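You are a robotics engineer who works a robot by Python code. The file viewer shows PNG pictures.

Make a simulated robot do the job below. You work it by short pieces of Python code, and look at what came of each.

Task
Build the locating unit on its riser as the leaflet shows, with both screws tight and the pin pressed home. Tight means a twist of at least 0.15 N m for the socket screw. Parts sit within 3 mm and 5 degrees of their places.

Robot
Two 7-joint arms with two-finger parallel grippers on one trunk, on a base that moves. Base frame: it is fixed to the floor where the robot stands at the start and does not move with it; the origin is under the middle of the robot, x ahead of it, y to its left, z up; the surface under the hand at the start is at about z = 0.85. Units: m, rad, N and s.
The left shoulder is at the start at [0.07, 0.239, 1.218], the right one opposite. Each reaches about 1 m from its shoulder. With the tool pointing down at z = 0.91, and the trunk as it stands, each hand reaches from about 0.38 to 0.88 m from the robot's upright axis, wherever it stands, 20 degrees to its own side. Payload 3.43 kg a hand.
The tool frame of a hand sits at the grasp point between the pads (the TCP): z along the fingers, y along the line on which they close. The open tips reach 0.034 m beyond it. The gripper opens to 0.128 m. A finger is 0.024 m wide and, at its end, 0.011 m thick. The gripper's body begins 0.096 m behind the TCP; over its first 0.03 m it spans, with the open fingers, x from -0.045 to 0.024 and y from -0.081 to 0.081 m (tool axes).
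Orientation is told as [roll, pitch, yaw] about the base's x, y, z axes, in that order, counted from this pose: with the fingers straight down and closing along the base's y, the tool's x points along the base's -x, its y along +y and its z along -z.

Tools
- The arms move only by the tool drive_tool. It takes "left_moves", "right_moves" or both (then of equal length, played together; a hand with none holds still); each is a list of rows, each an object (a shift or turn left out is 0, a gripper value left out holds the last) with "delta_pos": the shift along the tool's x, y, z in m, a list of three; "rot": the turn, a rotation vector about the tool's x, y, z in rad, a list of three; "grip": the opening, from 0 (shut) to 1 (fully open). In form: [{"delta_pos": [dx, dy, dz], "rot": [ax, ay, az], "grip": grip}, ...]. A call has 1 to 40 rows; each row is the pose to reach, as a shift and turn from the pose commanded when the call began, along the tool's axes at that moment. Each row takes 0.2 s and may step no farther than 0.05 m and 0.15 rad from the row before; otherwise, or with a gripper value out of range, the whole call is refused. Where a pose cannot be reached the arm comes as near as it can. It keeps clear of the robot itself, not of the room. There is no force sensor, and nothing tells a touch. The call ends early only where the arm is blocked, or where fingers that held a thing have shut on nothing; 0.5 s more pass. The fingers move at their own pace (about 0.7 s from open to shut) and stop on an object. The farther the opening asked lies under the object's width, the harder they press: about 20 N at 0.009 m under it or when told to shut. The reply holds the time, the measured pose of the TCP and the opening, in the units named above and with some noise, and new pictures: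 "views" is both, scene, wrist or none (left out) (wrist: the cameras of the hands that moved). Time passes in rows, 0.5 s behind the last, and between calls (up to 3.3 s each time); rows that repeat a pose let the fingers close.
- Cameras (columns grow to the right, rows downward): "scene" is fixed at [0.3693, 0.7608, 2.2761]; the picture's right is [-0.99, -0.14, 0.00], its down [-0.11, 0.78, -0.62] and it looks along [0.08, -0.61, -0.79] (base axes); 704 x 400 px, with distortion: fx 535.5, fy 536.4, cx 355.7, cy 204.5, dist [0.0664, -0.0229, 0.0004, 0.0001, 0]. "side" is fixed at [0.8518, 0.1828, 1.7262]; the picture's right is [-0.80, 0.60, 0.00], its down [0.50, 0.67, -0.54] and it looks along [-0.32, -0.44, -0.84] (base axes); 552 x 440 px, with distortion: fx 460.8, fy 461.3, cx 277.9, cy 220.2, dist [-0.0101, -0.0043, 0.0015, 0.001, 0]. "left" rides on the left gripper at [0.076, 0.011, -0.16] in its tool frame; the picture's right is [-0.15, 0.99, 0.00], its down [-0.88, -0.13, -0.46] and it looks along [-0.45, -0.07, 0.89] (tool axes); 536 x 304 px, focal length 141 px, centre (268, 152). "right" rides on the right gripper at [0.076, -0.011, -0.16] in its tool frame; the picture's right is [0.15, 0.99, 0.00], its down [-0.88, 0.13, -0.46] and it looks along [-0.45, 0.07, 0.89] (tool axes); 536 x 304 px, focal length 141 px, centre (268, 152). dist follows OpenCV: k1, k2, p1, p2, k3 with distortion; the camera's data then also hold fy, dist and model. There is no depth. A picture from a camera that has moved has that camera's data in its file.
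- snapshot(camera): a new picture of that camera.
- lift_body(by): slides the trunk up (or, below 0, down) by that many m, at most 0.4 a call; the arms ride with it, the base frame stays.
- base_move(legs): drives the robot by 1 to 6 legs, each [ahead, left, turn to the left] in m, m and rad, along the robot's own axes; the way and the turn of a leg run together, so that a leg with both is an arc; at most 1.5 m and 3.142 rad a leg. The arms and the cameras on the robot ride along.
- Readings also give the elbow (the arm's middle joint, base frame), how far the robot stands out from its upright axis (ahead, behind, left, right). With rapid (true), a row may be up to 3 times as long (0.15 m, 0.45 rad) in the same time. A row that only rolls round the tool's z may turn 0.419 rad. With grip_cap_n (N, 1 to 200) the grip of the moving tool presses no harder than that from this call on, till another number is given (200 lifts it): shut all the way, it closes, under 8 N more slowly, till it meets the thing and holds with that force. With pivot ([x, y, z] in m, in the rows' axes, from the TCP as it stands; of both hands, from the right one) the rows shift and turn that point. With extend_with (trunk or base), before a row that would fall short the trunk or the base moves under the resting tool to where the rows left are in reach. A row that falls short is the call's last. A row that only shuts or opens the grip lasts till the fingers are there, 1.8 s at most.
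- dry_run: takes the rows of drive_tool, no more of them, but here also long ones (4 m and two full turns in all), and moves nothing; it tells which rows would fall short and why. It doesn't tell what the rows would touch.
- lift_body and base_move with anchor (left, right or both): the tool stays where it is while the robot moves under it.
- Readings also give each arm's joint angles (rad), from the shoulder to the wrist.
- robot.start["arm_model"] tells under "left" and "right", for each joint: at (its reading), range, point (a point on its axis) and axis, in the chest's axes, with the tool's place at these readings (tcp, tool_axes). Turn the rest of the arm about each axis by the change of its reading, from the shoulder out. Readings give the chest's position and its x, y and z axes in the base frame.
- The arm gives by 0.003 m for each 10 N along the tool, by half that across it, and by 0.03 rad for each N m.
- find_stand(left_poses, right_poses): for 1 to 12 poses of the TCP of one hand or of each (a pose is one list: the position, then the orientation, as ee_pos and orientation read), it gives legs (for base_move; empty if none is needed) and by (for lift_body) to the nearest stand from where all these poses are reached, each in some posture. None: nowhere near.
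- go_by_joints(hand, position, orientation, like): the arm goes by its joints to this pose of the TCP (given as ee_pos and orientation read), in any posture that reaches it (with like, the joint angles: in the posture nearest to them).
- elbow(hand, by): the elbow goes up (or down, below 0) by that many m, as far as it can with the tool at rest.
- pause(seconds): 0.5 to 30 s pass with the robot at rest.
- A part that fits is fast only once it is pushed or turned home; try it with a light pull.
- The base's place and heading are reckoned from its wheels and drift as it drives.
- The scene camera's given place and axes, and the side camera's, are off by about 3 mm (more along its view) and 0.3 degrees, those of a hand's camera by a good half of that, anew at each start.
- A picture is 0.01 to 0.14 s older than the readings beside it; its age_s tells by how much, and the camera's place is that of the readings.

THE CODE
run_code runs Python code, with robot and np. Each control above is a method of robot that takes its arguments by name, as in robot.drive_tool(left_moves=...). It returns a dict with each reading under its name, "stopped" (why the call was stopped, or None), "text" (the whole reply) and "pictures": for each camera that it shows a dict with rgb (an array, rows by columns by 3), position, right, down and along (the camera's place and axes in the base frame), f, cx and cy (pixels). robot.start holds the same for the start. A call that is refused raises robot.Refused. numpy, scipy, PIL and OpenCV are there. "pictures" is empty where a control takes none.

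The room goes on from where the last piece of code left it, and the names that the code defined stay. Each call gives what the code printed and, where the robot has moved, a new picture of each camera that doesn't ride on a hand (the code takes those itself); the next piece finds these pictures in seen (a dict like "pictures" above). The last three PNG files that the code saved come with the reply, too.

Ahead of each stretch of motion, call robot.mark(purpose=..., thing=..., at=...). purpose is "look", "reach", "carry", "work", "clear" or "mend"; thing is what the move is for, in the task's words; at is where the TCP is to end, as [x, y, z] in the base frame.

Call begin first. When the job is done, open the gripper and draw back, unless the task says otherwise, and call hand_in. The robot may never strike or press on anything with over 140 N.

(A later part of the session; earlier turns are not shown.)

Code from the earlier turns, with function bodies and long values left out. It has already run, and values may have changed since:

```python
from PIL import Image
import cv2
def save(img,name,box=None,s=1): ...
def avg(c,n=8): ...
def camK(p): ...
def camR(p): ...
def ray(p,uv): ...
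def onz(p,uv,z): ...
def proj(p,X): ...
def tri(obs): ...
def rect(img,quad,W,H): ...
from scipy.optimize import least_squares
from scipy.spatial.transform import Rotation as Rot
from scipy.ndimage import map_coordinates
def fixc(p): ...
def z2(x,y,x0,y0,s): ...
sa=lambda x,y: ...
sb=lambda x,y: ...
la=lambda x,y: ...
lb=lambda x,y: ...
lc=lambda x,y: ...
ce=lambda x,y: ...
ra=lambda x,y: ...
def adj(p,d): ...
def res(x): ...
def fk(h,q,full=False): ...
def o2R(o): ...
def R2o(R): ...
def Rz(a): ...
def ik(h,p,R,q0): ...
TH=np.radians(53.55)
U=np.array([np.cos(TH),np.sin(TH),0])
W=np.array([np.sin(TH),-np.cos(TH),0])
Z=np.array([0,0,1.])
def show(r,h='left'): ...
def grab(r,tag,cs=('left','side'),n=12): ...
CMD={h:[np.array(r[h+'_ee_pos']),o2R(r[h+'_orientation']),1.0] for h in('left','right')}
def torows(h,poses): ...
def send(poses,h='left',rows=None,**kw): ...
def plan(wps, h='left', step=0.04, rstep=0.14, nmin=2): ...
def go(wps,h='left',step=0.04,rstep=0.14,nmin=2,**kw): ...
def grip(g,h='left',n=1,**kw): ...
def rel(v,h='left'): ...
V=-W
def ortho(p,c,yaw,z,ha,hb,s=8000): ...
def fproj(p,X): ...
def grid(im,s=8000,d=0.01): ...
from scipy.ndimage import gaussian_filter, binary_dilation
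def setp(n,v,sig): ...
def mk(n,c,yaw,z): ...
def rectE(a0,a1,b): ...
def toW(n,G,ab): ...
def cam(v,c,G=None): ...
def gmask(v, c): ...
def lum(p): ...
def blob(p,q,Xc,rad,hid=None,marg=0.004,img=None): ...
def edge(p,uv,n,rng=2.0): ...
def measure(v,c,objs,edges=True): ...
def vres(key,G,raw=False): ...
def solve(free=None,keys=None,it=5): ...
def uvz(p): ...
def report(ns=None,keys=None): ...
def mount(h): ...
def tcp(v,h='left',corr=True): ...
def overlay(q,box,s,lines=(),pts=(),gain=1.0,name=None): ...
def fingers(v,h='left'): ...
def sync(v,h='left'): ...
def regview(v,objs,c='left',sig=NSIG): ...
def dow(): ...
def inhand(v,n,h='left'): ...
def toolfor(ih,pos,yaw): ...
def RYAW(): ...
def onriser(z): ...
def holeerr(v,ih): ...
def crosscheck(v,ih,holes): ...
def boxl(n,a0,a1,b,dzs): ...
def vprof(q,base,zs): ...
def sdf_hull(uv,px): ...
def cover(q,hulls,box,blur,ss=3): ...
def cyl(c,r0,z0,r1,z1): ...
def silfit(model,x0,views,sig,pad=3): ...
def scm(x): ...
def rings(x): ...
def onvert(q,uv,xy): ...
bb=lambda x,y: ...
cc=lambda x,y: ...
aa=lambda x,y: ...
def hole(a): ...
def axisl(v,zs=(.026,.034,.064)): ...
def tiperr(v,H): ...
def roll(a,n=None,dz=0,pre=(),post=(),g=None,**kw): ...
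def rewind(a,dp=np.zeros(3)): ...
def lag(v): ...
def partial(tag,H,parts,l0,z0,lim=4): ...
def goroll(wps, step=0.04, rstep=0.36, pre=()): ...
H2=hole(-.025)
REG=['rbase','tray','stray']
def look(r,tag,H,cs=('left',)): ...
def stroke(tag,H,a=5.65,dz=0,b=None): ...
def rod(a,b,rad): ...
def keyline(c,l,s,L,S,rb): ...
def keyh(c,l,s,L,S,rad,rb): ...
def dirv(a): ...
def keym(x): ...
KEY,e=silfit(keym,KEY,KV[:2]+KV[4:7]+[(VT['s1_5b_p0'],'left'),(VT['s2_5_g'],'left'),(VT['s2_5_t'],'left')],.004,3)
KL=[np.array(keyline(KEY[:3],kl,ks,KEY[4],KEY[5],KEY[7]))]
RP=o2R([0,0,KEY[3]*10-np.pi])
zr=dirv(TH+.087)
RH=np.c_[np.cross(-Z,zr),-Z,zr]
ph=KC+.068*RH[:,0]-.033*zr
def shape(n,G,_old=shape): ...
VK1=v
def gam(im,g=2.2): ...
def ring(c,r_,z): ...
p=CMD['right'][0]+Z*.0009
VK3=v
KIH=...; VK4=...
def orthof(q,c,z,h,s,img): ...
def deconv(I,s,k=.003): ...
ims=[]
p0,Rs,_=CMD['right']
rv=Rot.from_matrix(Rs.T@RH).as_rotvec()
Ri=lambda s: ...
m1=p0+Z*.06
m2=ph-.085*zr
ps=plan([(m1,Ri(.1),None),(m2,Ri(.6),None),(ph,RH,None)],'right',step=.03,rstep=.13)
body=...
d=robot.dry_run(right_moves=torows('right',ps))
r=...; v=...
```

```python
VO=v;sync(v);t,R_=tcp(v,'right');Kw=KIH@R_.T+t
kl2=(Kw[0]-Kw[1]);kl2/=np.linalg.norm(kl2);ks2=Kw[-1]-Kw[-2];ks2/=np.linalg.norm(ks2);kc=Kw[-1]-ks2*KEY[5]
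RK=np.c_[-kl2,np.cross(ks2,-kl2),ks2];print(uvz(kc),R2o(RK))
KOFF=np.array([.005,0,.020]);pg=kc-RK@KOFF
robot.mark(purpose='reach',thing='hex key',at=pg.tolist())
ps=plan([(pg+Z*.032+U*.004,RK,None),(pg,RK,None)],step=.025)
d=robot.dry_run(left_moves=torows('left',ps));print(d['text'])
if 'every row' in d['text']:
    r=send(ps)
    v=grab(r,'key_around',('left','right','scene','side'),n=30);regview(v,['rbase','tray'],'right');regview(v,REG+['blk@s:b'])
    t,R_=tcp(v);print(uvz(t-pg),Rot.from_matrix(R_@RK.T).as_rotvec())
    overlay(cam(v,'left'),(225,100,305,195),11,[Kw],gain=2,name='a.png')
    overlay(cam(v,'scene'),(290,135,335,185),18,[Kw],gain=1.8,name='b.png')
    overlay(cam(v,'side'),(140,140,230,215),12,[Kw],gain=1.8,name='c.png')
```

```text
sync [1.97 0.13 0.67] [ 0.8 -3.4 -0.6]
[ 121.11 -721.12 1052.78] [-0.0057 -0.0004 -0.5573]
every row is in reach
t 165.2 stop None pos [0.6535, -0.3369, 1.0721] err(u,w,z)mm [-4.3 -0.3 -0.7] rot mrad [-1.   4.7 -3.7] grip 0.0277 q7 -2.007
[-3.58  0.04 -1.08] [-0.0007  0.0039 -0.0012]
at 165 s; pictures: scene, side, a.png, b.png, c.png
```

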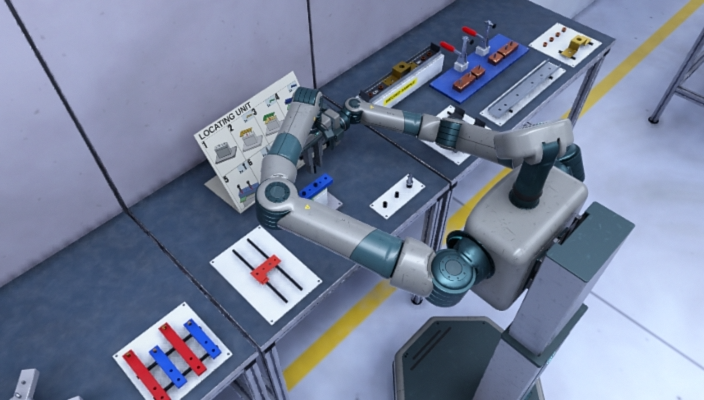

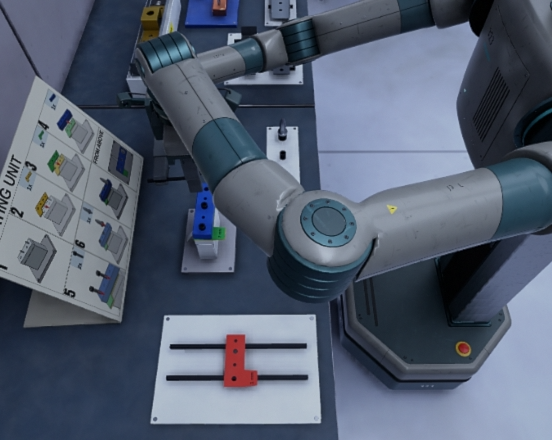

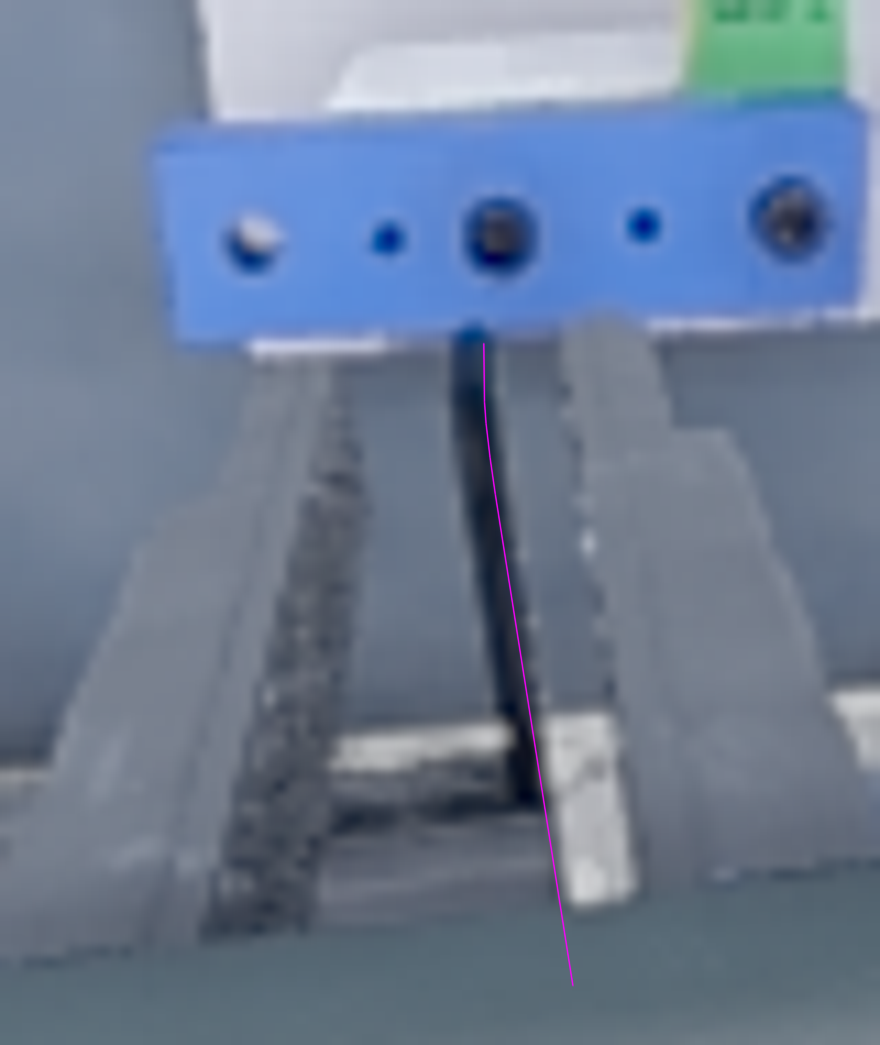

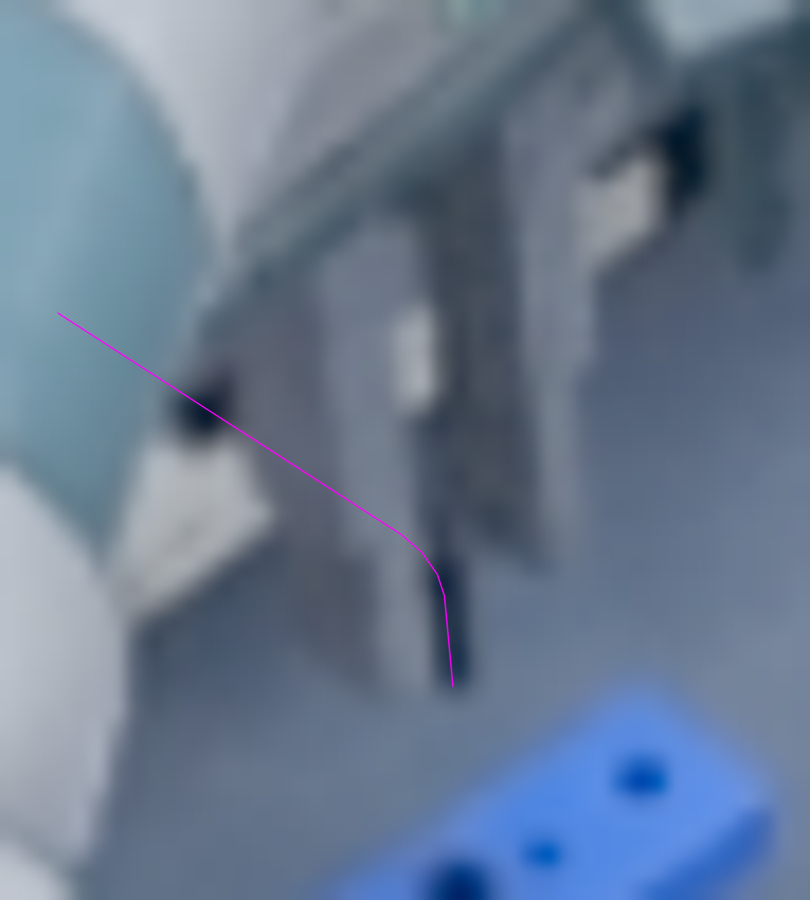

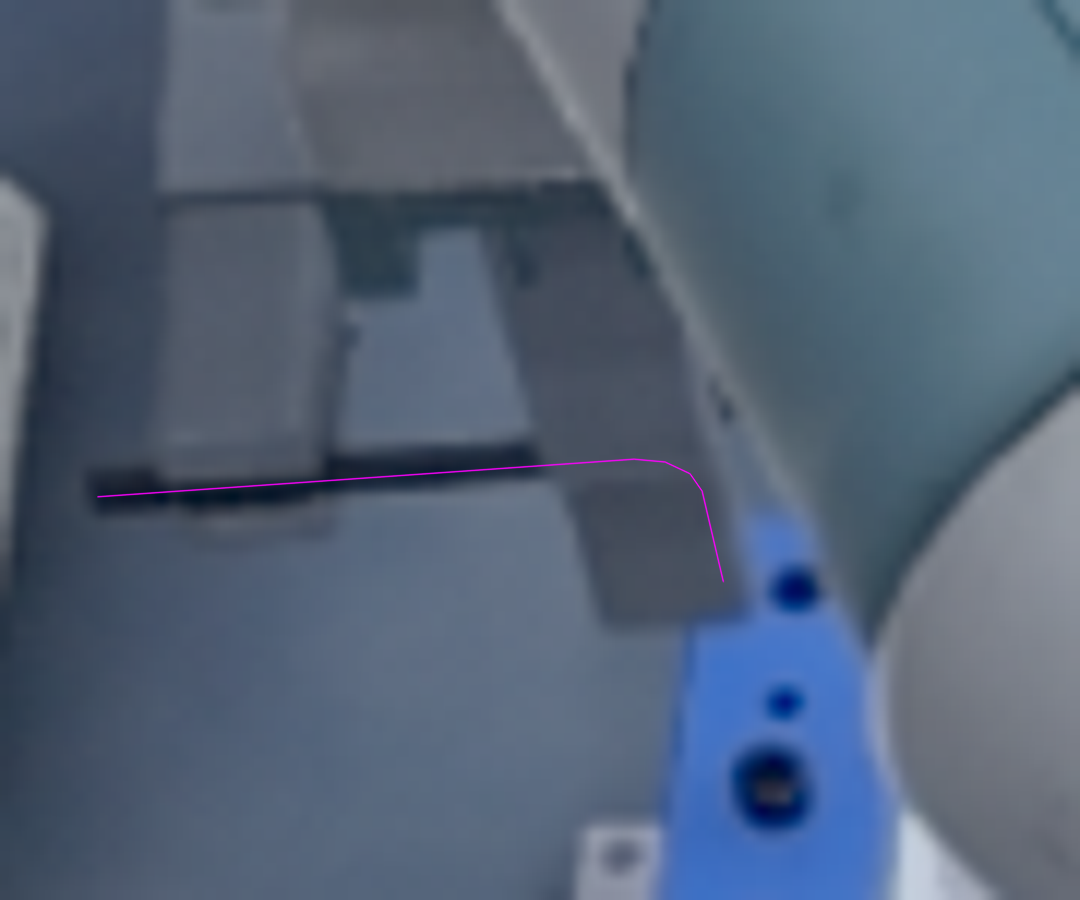

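```python
def linec(q,Xw,dw,rad=.0027,ext=1.8):
    uv=fproj(q,[Xw,Xw+dw*.001]);tg=uv[1]-uv[0];tg/=np.linalg.norm(tg);n=np.array([tg[1],-tg[0]])
    e=np.cross(dw,Xw-q['position']);e/=np.linalg.norm(e);hw=abs((fproj(q,Xw+e*rad)[0]-uv[0])@n);c=0
    for it in range(2):
        t=np.arange(-hw-ext,hw+ext+.01,.25)+c;pp=uv[0]+t[:,None]*n;I=map_coordinates(lum(q),[pp[:,1],pp[:,0]],order=1)
        def f(x):
            a=.5*(1-np.tanh((t-x[0]+hw*x[1])/.7));b=.5*(1+np.tanh((t-x[0]-hw*x[1])/.7));A=np.c_[a,b,1-a-b]
            return np.r_[A@np.linalg.lstsq(A,I,rcond=None)[0]-I,(x[1]-1)*30]
        s=least_squares(f,[np.clip(t[np.argmin(gaussian_filter(I,3))],-2,2),1]);c=s.x[0]
    return n,uv[0]@n+c
def keyfit(c0,R0_,spec,sigp=.002,sigr=.03):
    # key frame: origin at the legs' crossing, long leg along -x, short leg along +z
    x=np.zeros(6)
    pose=lambda x:(c0+x[:3],Rot.from_rotvec(x[3:]).as_matrix()@R0_)
    for it in range(2):
        c,R=pose(x);M=[]
        for q,leg,rg in spec:
            d=np.array([-1.,0,0]) if leg=='L' else np.array([0,0,1.])
            for s_ in rg: M.append((q,d*s_,*linec(q,c+R@d*s_,R@d)))
        def f(x):
            c,R=pose(x);return np.r_[[(fproj(q,c+R@p)[0]@n-o)/.25 for q,p,n,o in M],x[:3]/sigp,x[3:]/sigr]
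        s=least_squares(f,x,x_scale=.001,loss='soft_l1');x=s.x
    k=0
    for q,leg,rg in spec: print(leg,np.round(s.fun[k:k+len(rg)]*.25,2));k+=len(rg)
    print('sd',np.sqrt(np.diag(np.linalg.inv(s.jac.T@s.jac)))*1e3)
    return pose(x)
ls=np.linspace;VA=v
print(uvz(tcp(v,'right')[0]-tcp(VO,'right')[0]))
spec=[(cam(VO,'left'),'L',ls(.011,.05,8)),(cam(VO,'left'),'S',ls(.011,.028,5)),(cam(v,'left'),'L',ls(.011,.038,8)),(cam(v,'left'),'S',ls(.011,.029,5)),(cam(v,'side'),'L',ls(.028,.048,5)),(cam(v,'right'),'S',[.011,.013]),(cam(VO,'scene'),'S',ls(.012,.028,4)),(cam(VO,'scene'),'L',ls(.01,.02,3))]
kc3,RK3=keyfit(kc,RK,spec)
t,R_=tcp(v);print('in left',R_.T@(kc3-t)*1e3,Rot.from_matrix(R_.T@RK3).as_rotvec(),'tip',R_.T@(kc3+RK3[:,2]*KEY[5]-t)*1e3,uvz(kc3-kc))
def kline(c,R): return np.array(keyline(c,-R[:,0],R[:,2],KEY[4],KEY[5],KEY[7]))
overlay(cam(VO,'scene'),(290,135,335,185),18,[kline(kc3,RK3)],gain=1.8,name='b.png');
```

```text
[-0.03 -0.02  0.14]
L [-0.03 -0.12 -0.09 -0.12 -0.07 -0.1  -0.1  -0.32]
S [ 0.19  0.08 -0.02  0.01  0.05]
L [-0.03  0.    0.01  0.08 -0.07  0.07  0.18  0.07]
S [-0.04 -0.04 -0.03 -0.04 -0.03]
L [0.3  0.18 0.09 0.08 0.09]
S [0.9  0.96]
S [0.19 0.16 0.16 0.17]
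L [-0.05 -0.1  -0.08]
sd [ 0.4221  0.2789  0.6901 13.4422 18.5097  9.6562]
in left [ 4.7257  2.0947 20.7096] [ 0.0056 -0.0271 -0.0017] tip [ 3.8407  1.9126 53.3816] [-1.53 -0.01 -1.79]
at 165 s; pictures: b.png
```

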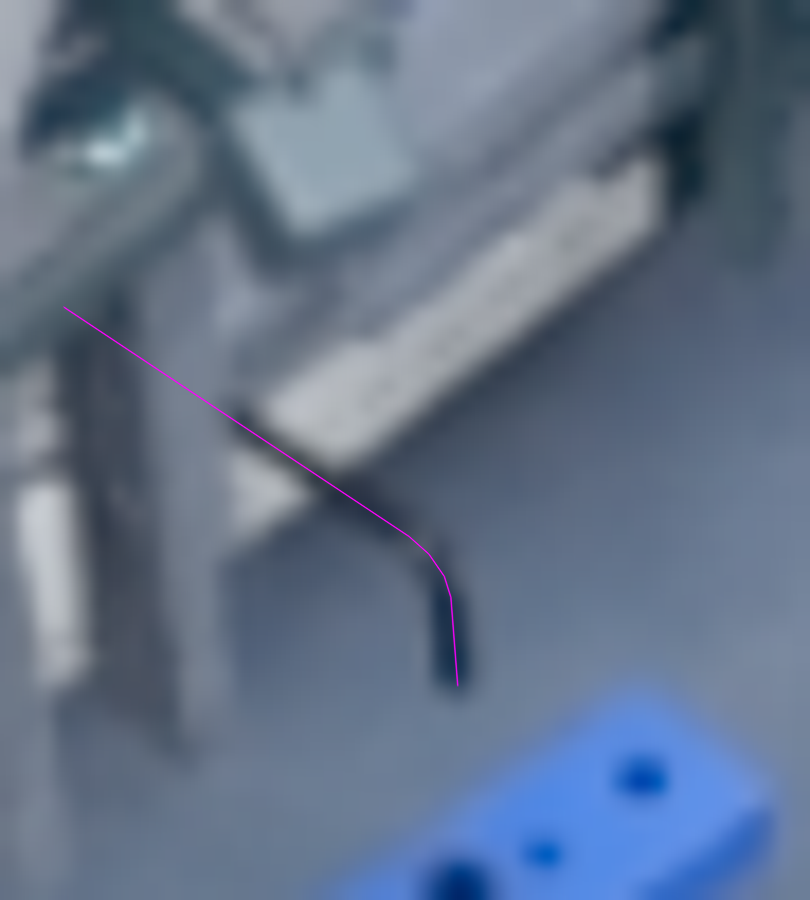

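```python
sync(v)
p=CMD['left'][0]+CMD['left'][1]@[0,.0018,0];R=CMD['left'][1]
r=send([(p,R,.016/.128),(p,R,.014/.128),(p,R,0.)])
v=grab(r,'key_both',('left','right','scene','side'),n=20);regview(v,['rbase','tray'],'right');regview(v,REG+['blk@s:b']);VBOTH=v
t,R_=tcp(v);print('in left',R_.T@(kc3-t)*1e3,r['right_grip_width'],uvz(tcp(v,'right')[0]-tcp(VO,'right')[0]))
HAND={'left':[CMD['left'][0].copy(),CMD['left'][1].copy()],'right':[CMD['right'][0].copy(),CMD['right'][1].copy()]}
overlay(cam(v,'left'),(235,100,300,175),13,[],gain=2.2,name='a.png')
overlay(cam(v,'side'),(140,140,230,215),12,[kline(kc3,RK)],gain=1.8,name='c.png');
```

```text
sync [-3.58  0.04 -1.08] [-0.7  3.9 -1.2]
t 166.3 stop None pos [0.6553, -0.333, 1.072] err(u,w,z)mm [ 1.6 -1.   0.3] rot mrad [ 3.   2.2 -0.5] grip 0.0053 q7 -2.011
in left [ 4.4836 -0.4514 21.2553] 0.006 [ 0.58 -0.03  0.61]
at 166 s; pictures: scene, side, a.png, c.png
```

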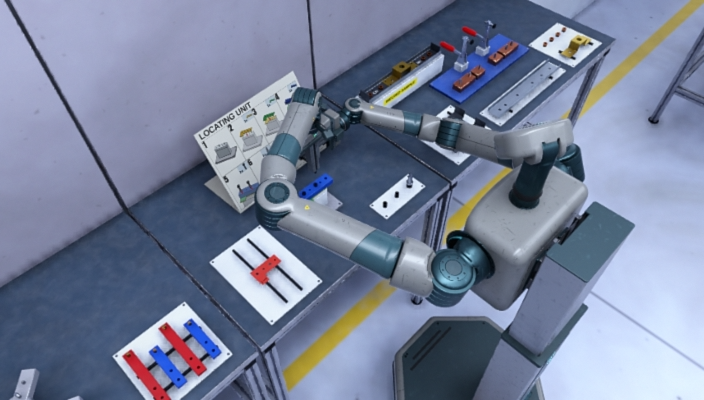

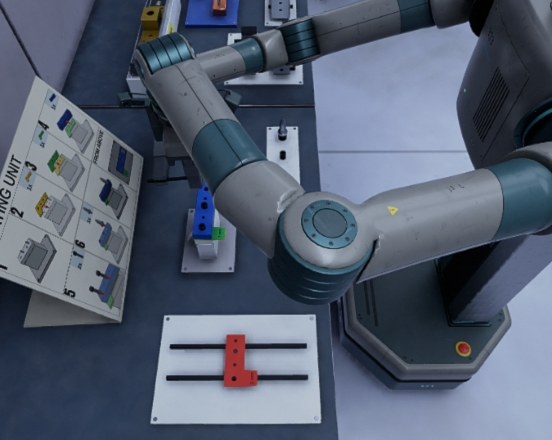

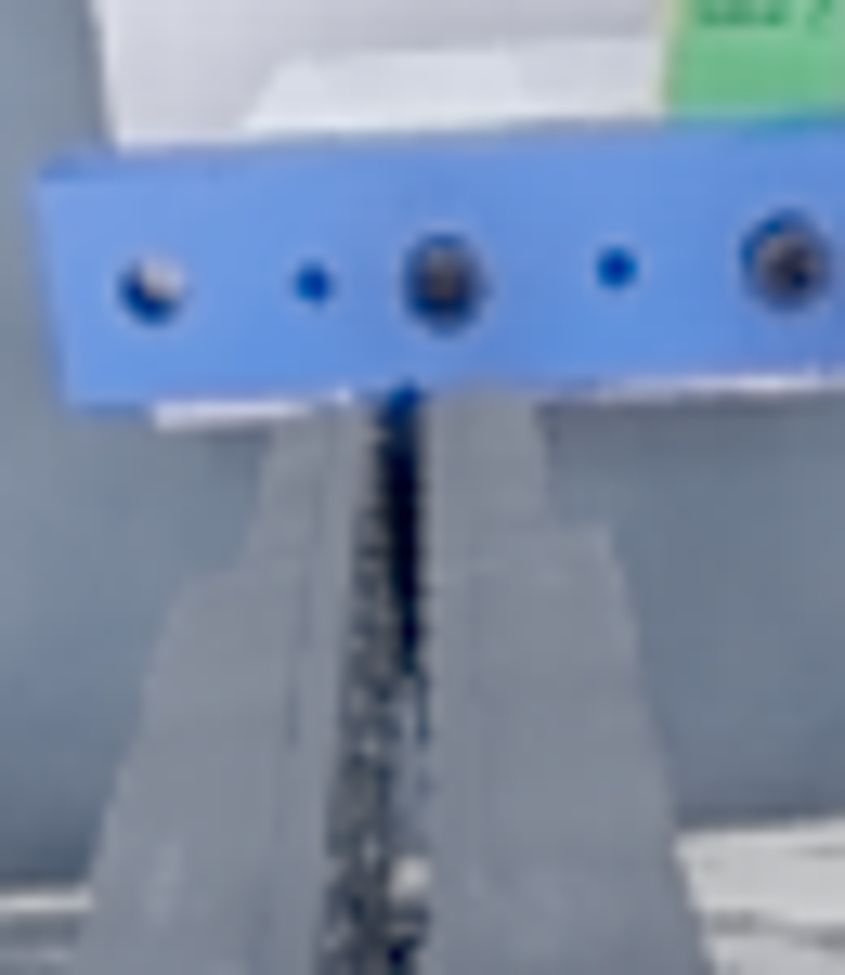

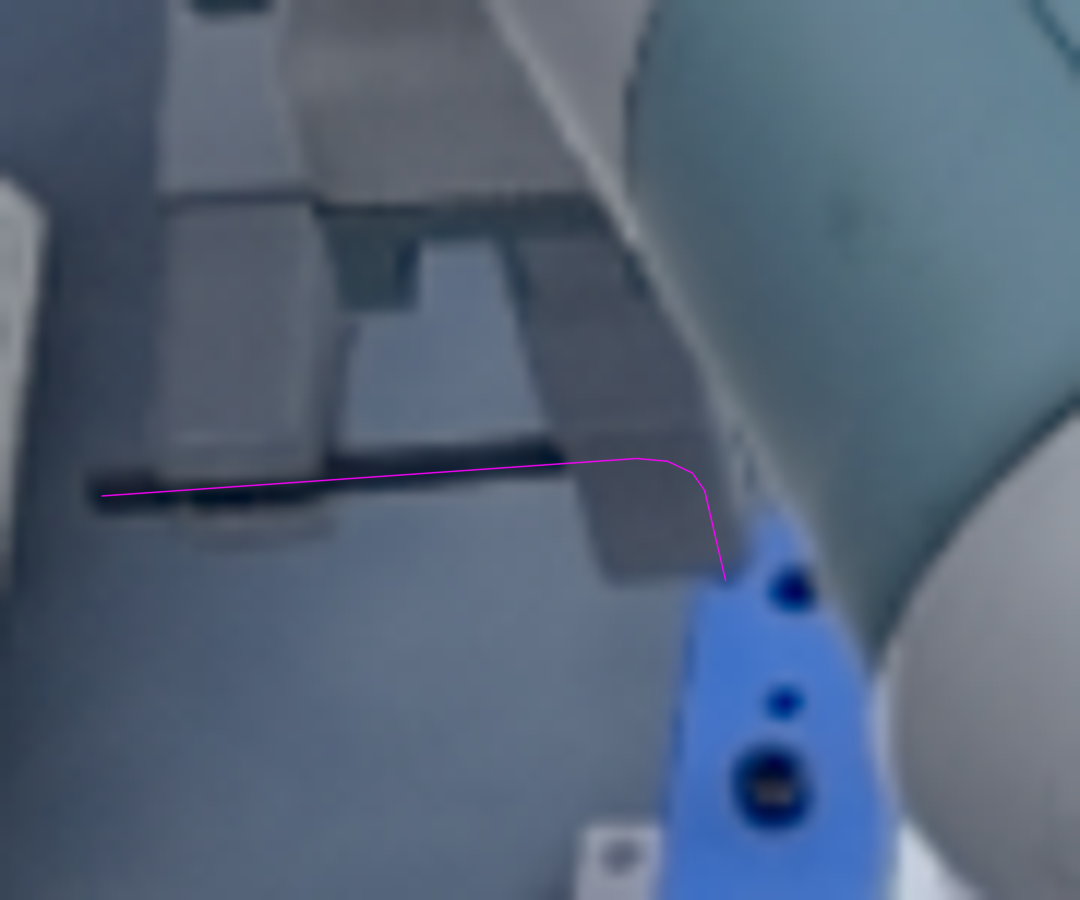

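```python
p,R,_=CMD['right'];ORK=.022/.128
robot.mark(purpose='clear',thing='hex key',at=(p-.07*zr).tolist())
CMD['right'][2]=ORK
r=send([(p,R,ORK)]+plan([(p-.07*zr,None,None)],'right',step=.025),'right')
v=grab(r,'key_left',('left','right','scene','side'),n=30);regview(v,['rbase','tray'],'right');regview(v,REG+['blk@s:b']);VL=v
sync(v)
KT=np.array([.0045,0,.0535])
def keypose(H,z,az): 
    R=o2R([0,0,TH+np.radians(az)]);return H+Z*z-R@KT,R
p,R=keypose(H2,.9745,-30)
robot.mark(purpose='carry',thing='hex key',at=(p-Z*.008).tolist())
r=go([(p+Z*.008,R,None),(p,R,None)],step=.012)
v=grab(r,'k2_hover',('left','right','scene','side'),n=30);regview(v,['rbase','tray'],'right');regview(v,REG+['blk@s:b'])
def keyin(v):
    t,R=tcp(v);return kline(t+R@(KT-[0,0,KEY[5]]),R)
def ktip(v,H):
    t,R=tcp(v);e=t+R@KT-H;v['lag']=Rot.from_matrix(R@CMD['left'][1].T).as_rotvec()*1e3;cz=(CMD['left'][0]+CMD['left'][1]@KT-H)
    print('   tip',uvz(e),'cmd tip',uvz(cz),'az',round(np.degrees(R2o(R)[2]-TH),2),'lag',np.round(v['lag'],1),'w',v['r']['left_grip_width']);return e
ktip(v,H2)
def crop(v,c,Xc,h,s,lines=(),gain=2):
    q=cam(v,c);u_=fproj(q,Xc)[0].astype(int);return overlay(q,(u_[0]-h,u_[1]-h,u_[0]+h,u_[1]+h),s,lines,gain=gain)
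def quad(v,H,name,lines=True,z=.978):
    L=[keyin(v),ring(H,.006,.9705)] if lines else []
    ims=[crop(v,c,H+Z*z,h,s,L) for c,h,s in(('left',20,16),('right',20,16),('side',20,16),('scene',16,20))]
    Image.fromarray(np.vstack([np.hstack(ims[:2]),np.hstack(ims[2:])])).save(name)
quad(v,H2,'a.png');quad(v,H2,'b.png',False);quad(VL,H2,'c.png',True,1.035)
```

```text
t 168.1 stop None pos [0.6553, -0.4522, 1.0544] err(u,w,z)mm [-1.6 -0.8 -0.6] rot mrad [-1.4 -2.7 -8.4] grip 0.0219 q7 0.15
sync [0.85 0.37 0.33] [0.3 1.6 0.4]
t 171.3 stop None pos [0.6586, -0.3259, 1.0296] err(u,w,z)mm [1.4 1.3 1.6] rot mrad [ 4.3 -2.5 -2. ] grip 0.0053 q7 -1.031
   tip [  1.25  -1.1  975.69] cmd tip [ -0.   -0.  974.5] az -30.04 lag [ 5.4 -4.2 -0.6] w 0.0053
at 171 s; pictures: scene, side, a.png, b.png, c.png
```

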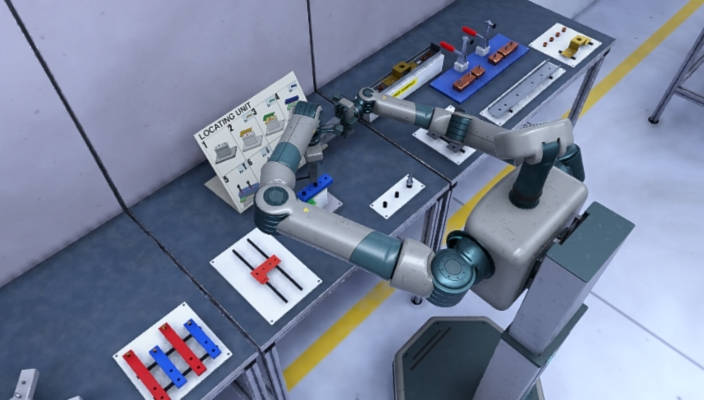

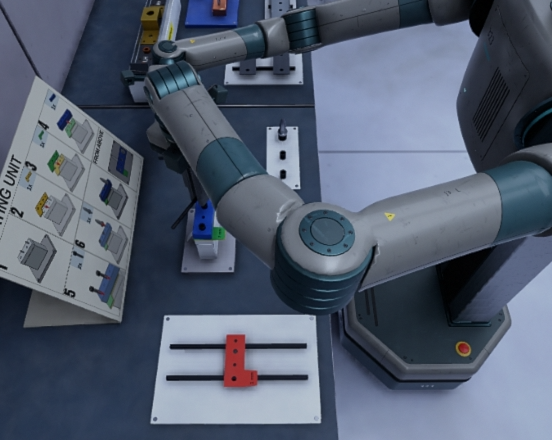

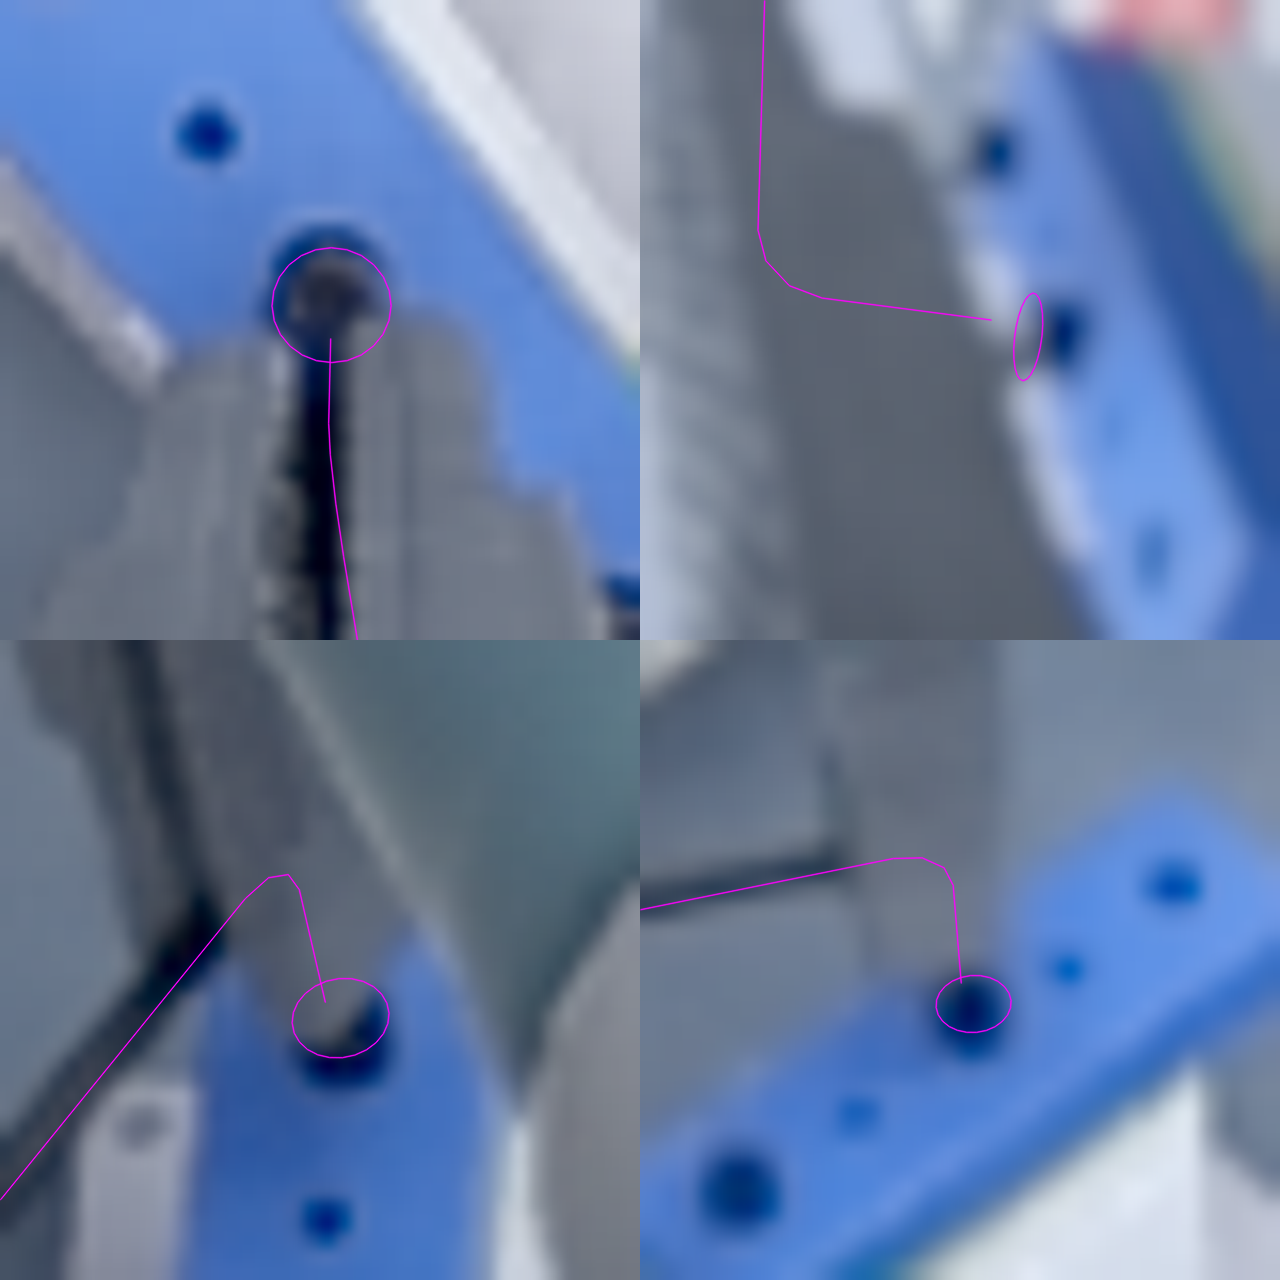

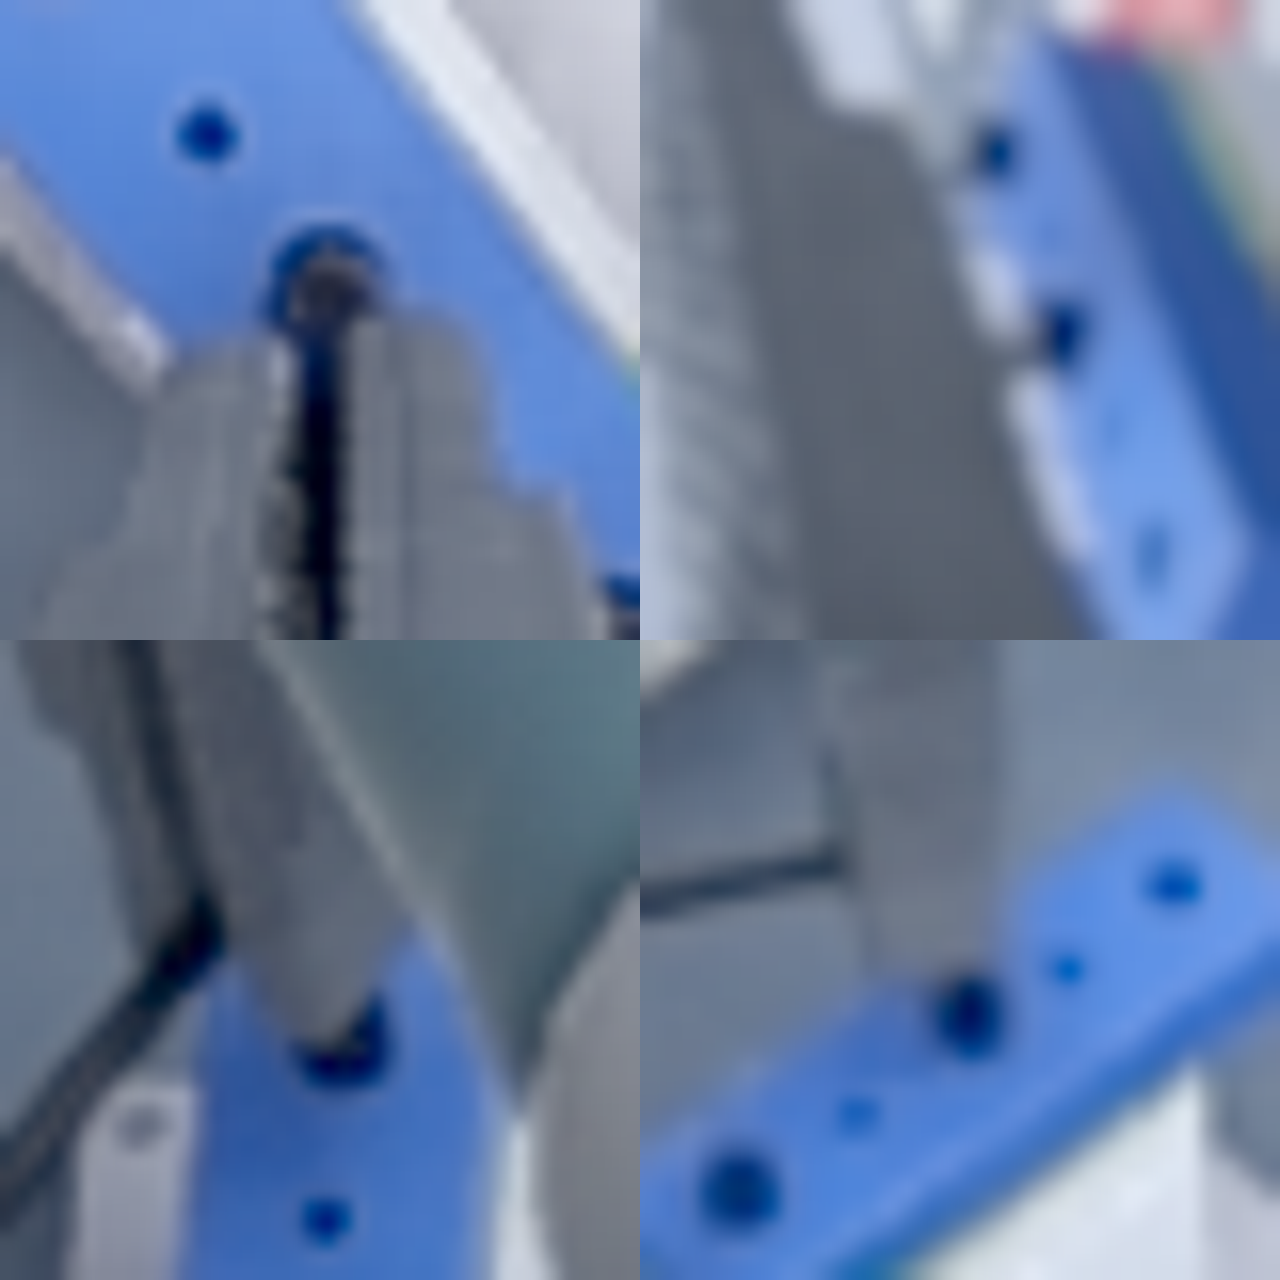

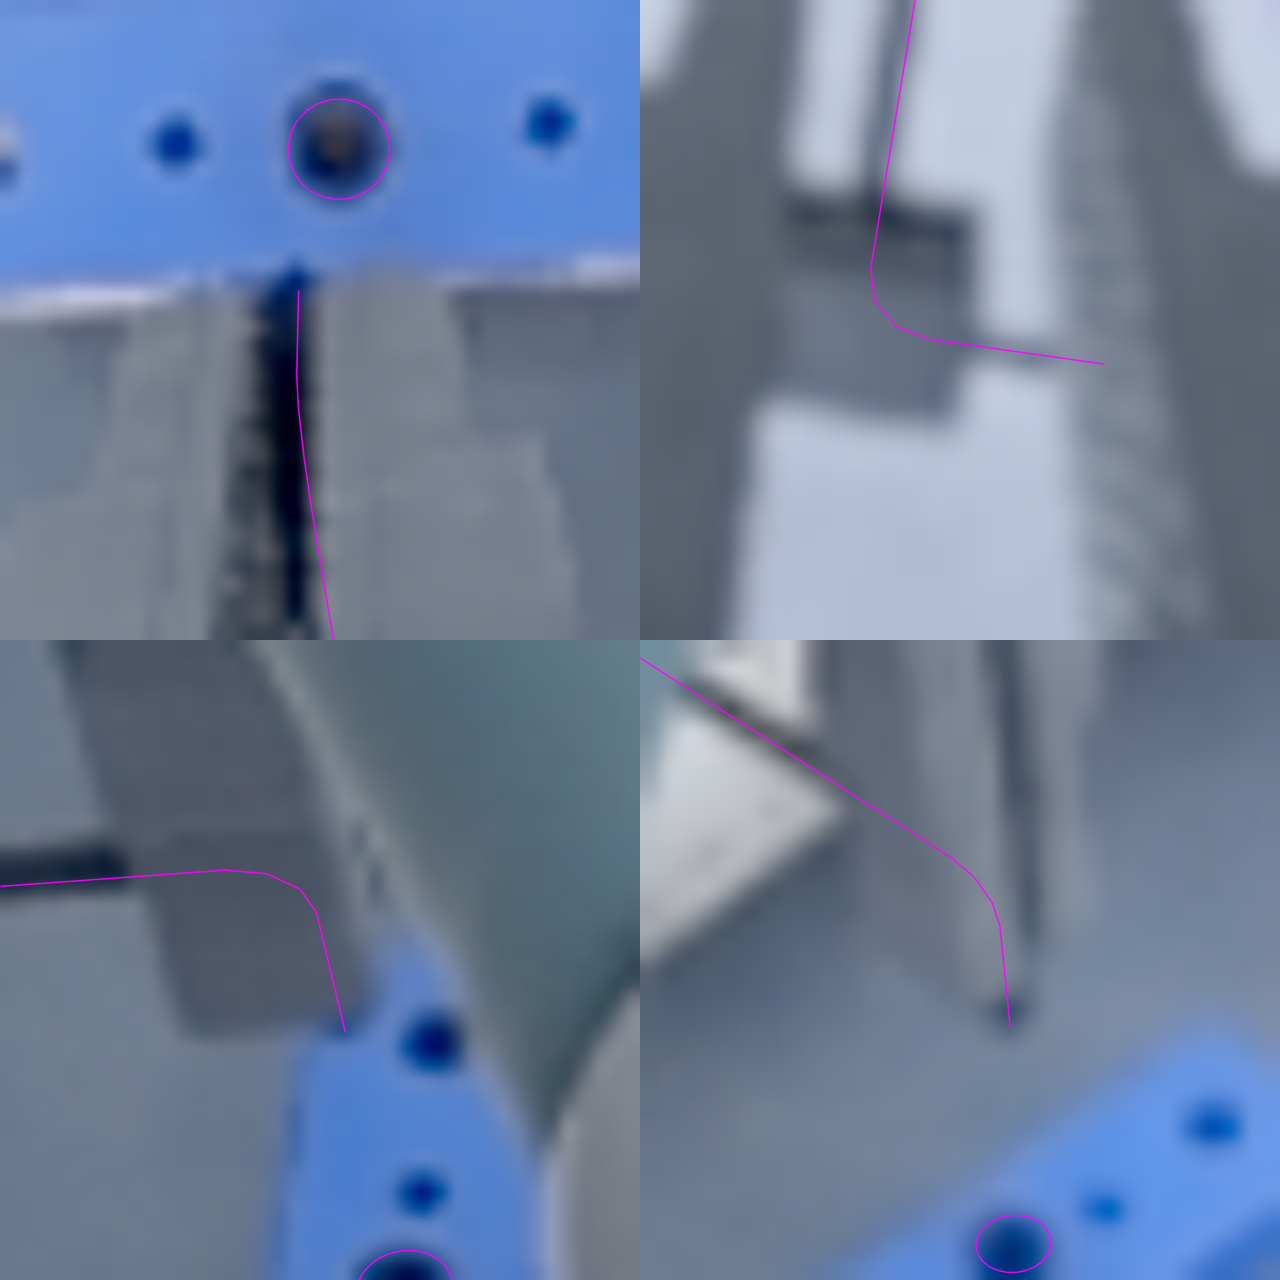

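```python
KT=np.array([.0049,0,.0523]);REGK=REG+['blk@s:b']
def klook(r,tag,H,cs=('left',)):
    v=grab(r,tag,cs,n=16);regview(v,REGK)
    if 'right' in cs: regview(v,['rbase','tray'],'right')
    v['e']=ktip(v,H);return v
ALLC=('left','right','scene','side')
sync(v)
p,R=keypose(H2,.9718,-29)
r=go([(p,R,None)],step=.004)
v=klook(r,'k2_mouth',H2,ALLC);quad(v,H2,'a.png')
```

```text
sync [ 0.88 -1.09  1.22] [ 5.4 -4.2 -0.6]
t 172.2 stop None pos [0.6569, -0.3245, 1.0241] err(u,w,z)mm [ 1.1 -1.1  0. ] rot mrad [-3.6  0.6  3.5] grip 0.0053 q7 -1.007
   tip [ -0.04   0.49 970.72] cmd tip [  0.    0.  971.8] az -28.88 lag [-3.4 -0.2  2.1] w 0.0053
at 172 s; pictures: scene, side, a.png
```

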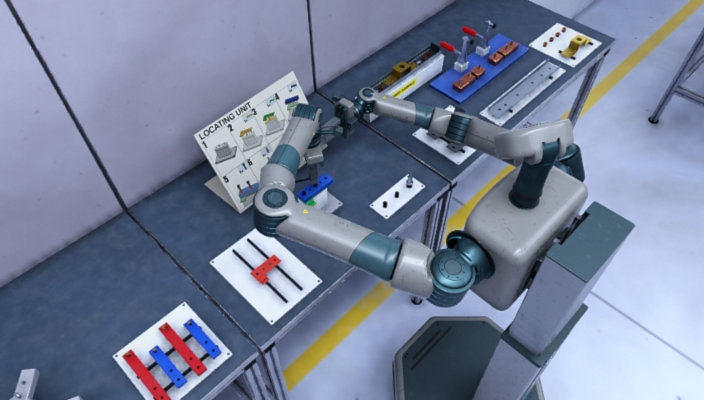

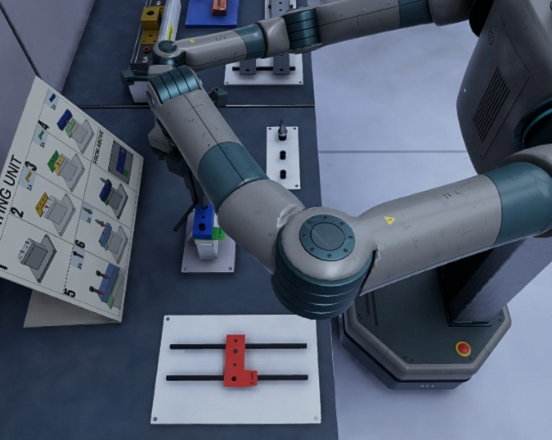

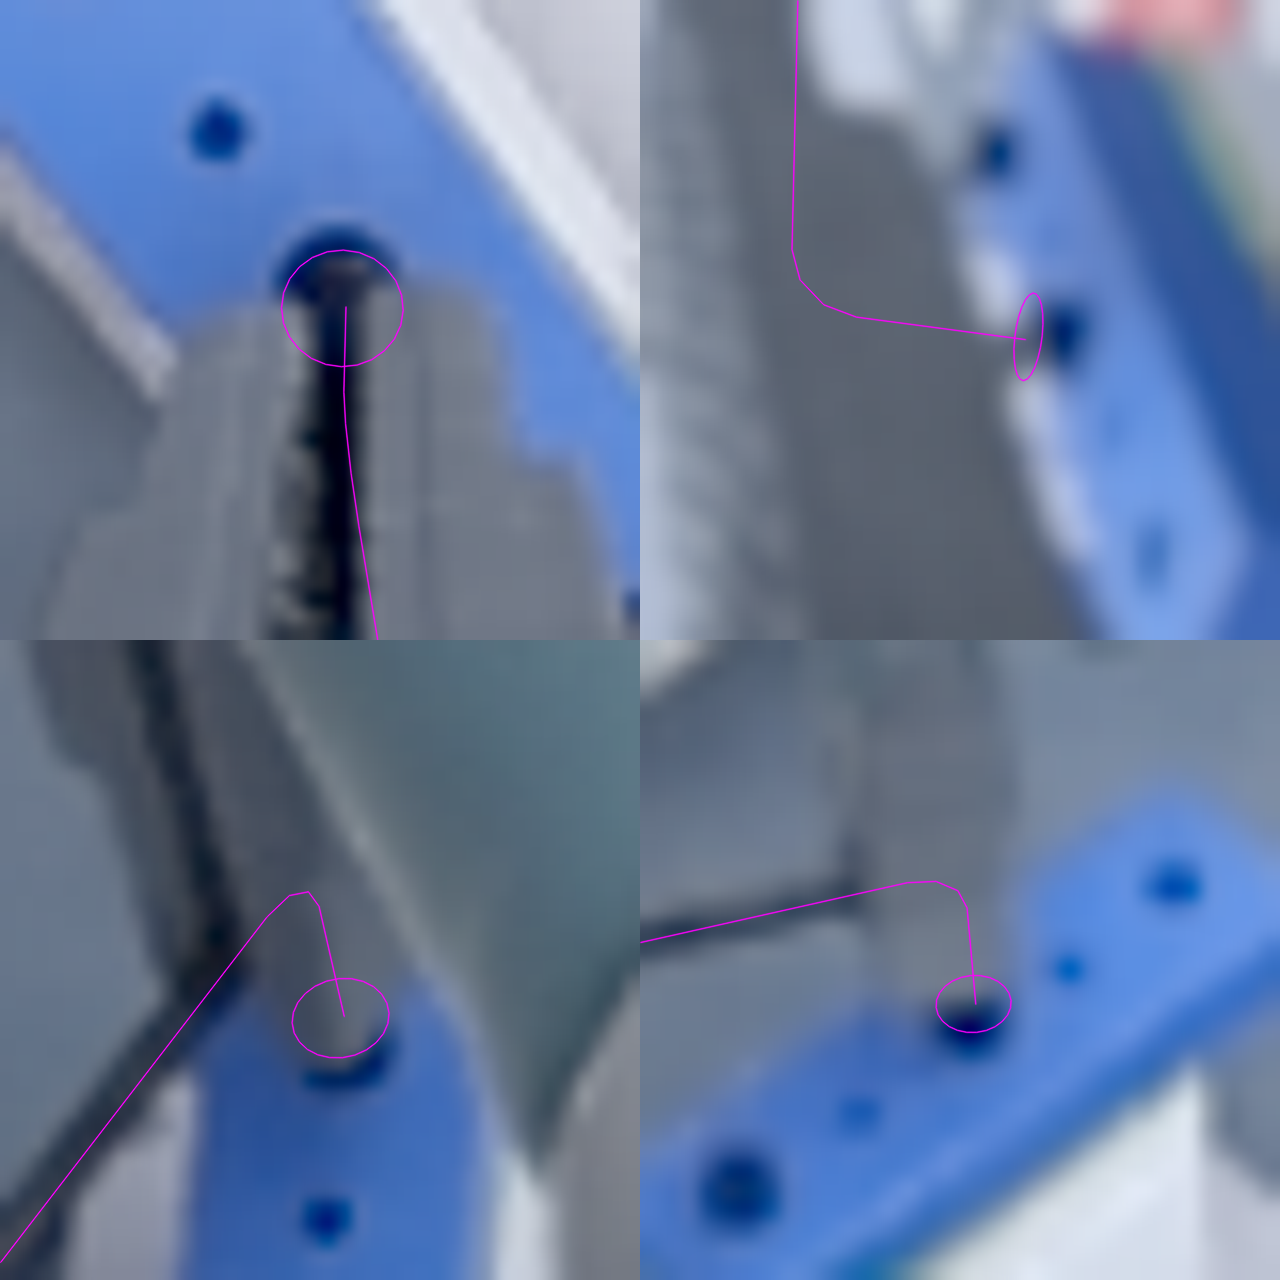

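```python
sync(v)
p,R=keypose(H2,.9668,-29)
r=go([(p+Z*.003,R,None),(p,R,None)],step=.002)
v=klook(r,'k2_in',H2,ALLC);quad(v,H2,'a.png')
```

```text
sync [ 0.1   0.61 -1.09] [-3.4 -0.2  2.1]
t 172.9 stop None pos [0.6575, -0.3249, 1.0229] err(u,w,z)mm [ 1.2 -0.3  3.8] rot mrad [-0.9 -0.4  3.5] grip 0.0053 q7 -1.007
   tip [ -0.18  -0.46 969.72] cmd tip [  0.    0.  966.8] az -28.86 lag [-2.1 -2.8  2.5] w 0.0053
at 173 s; pictures: scene, side, a.png
```

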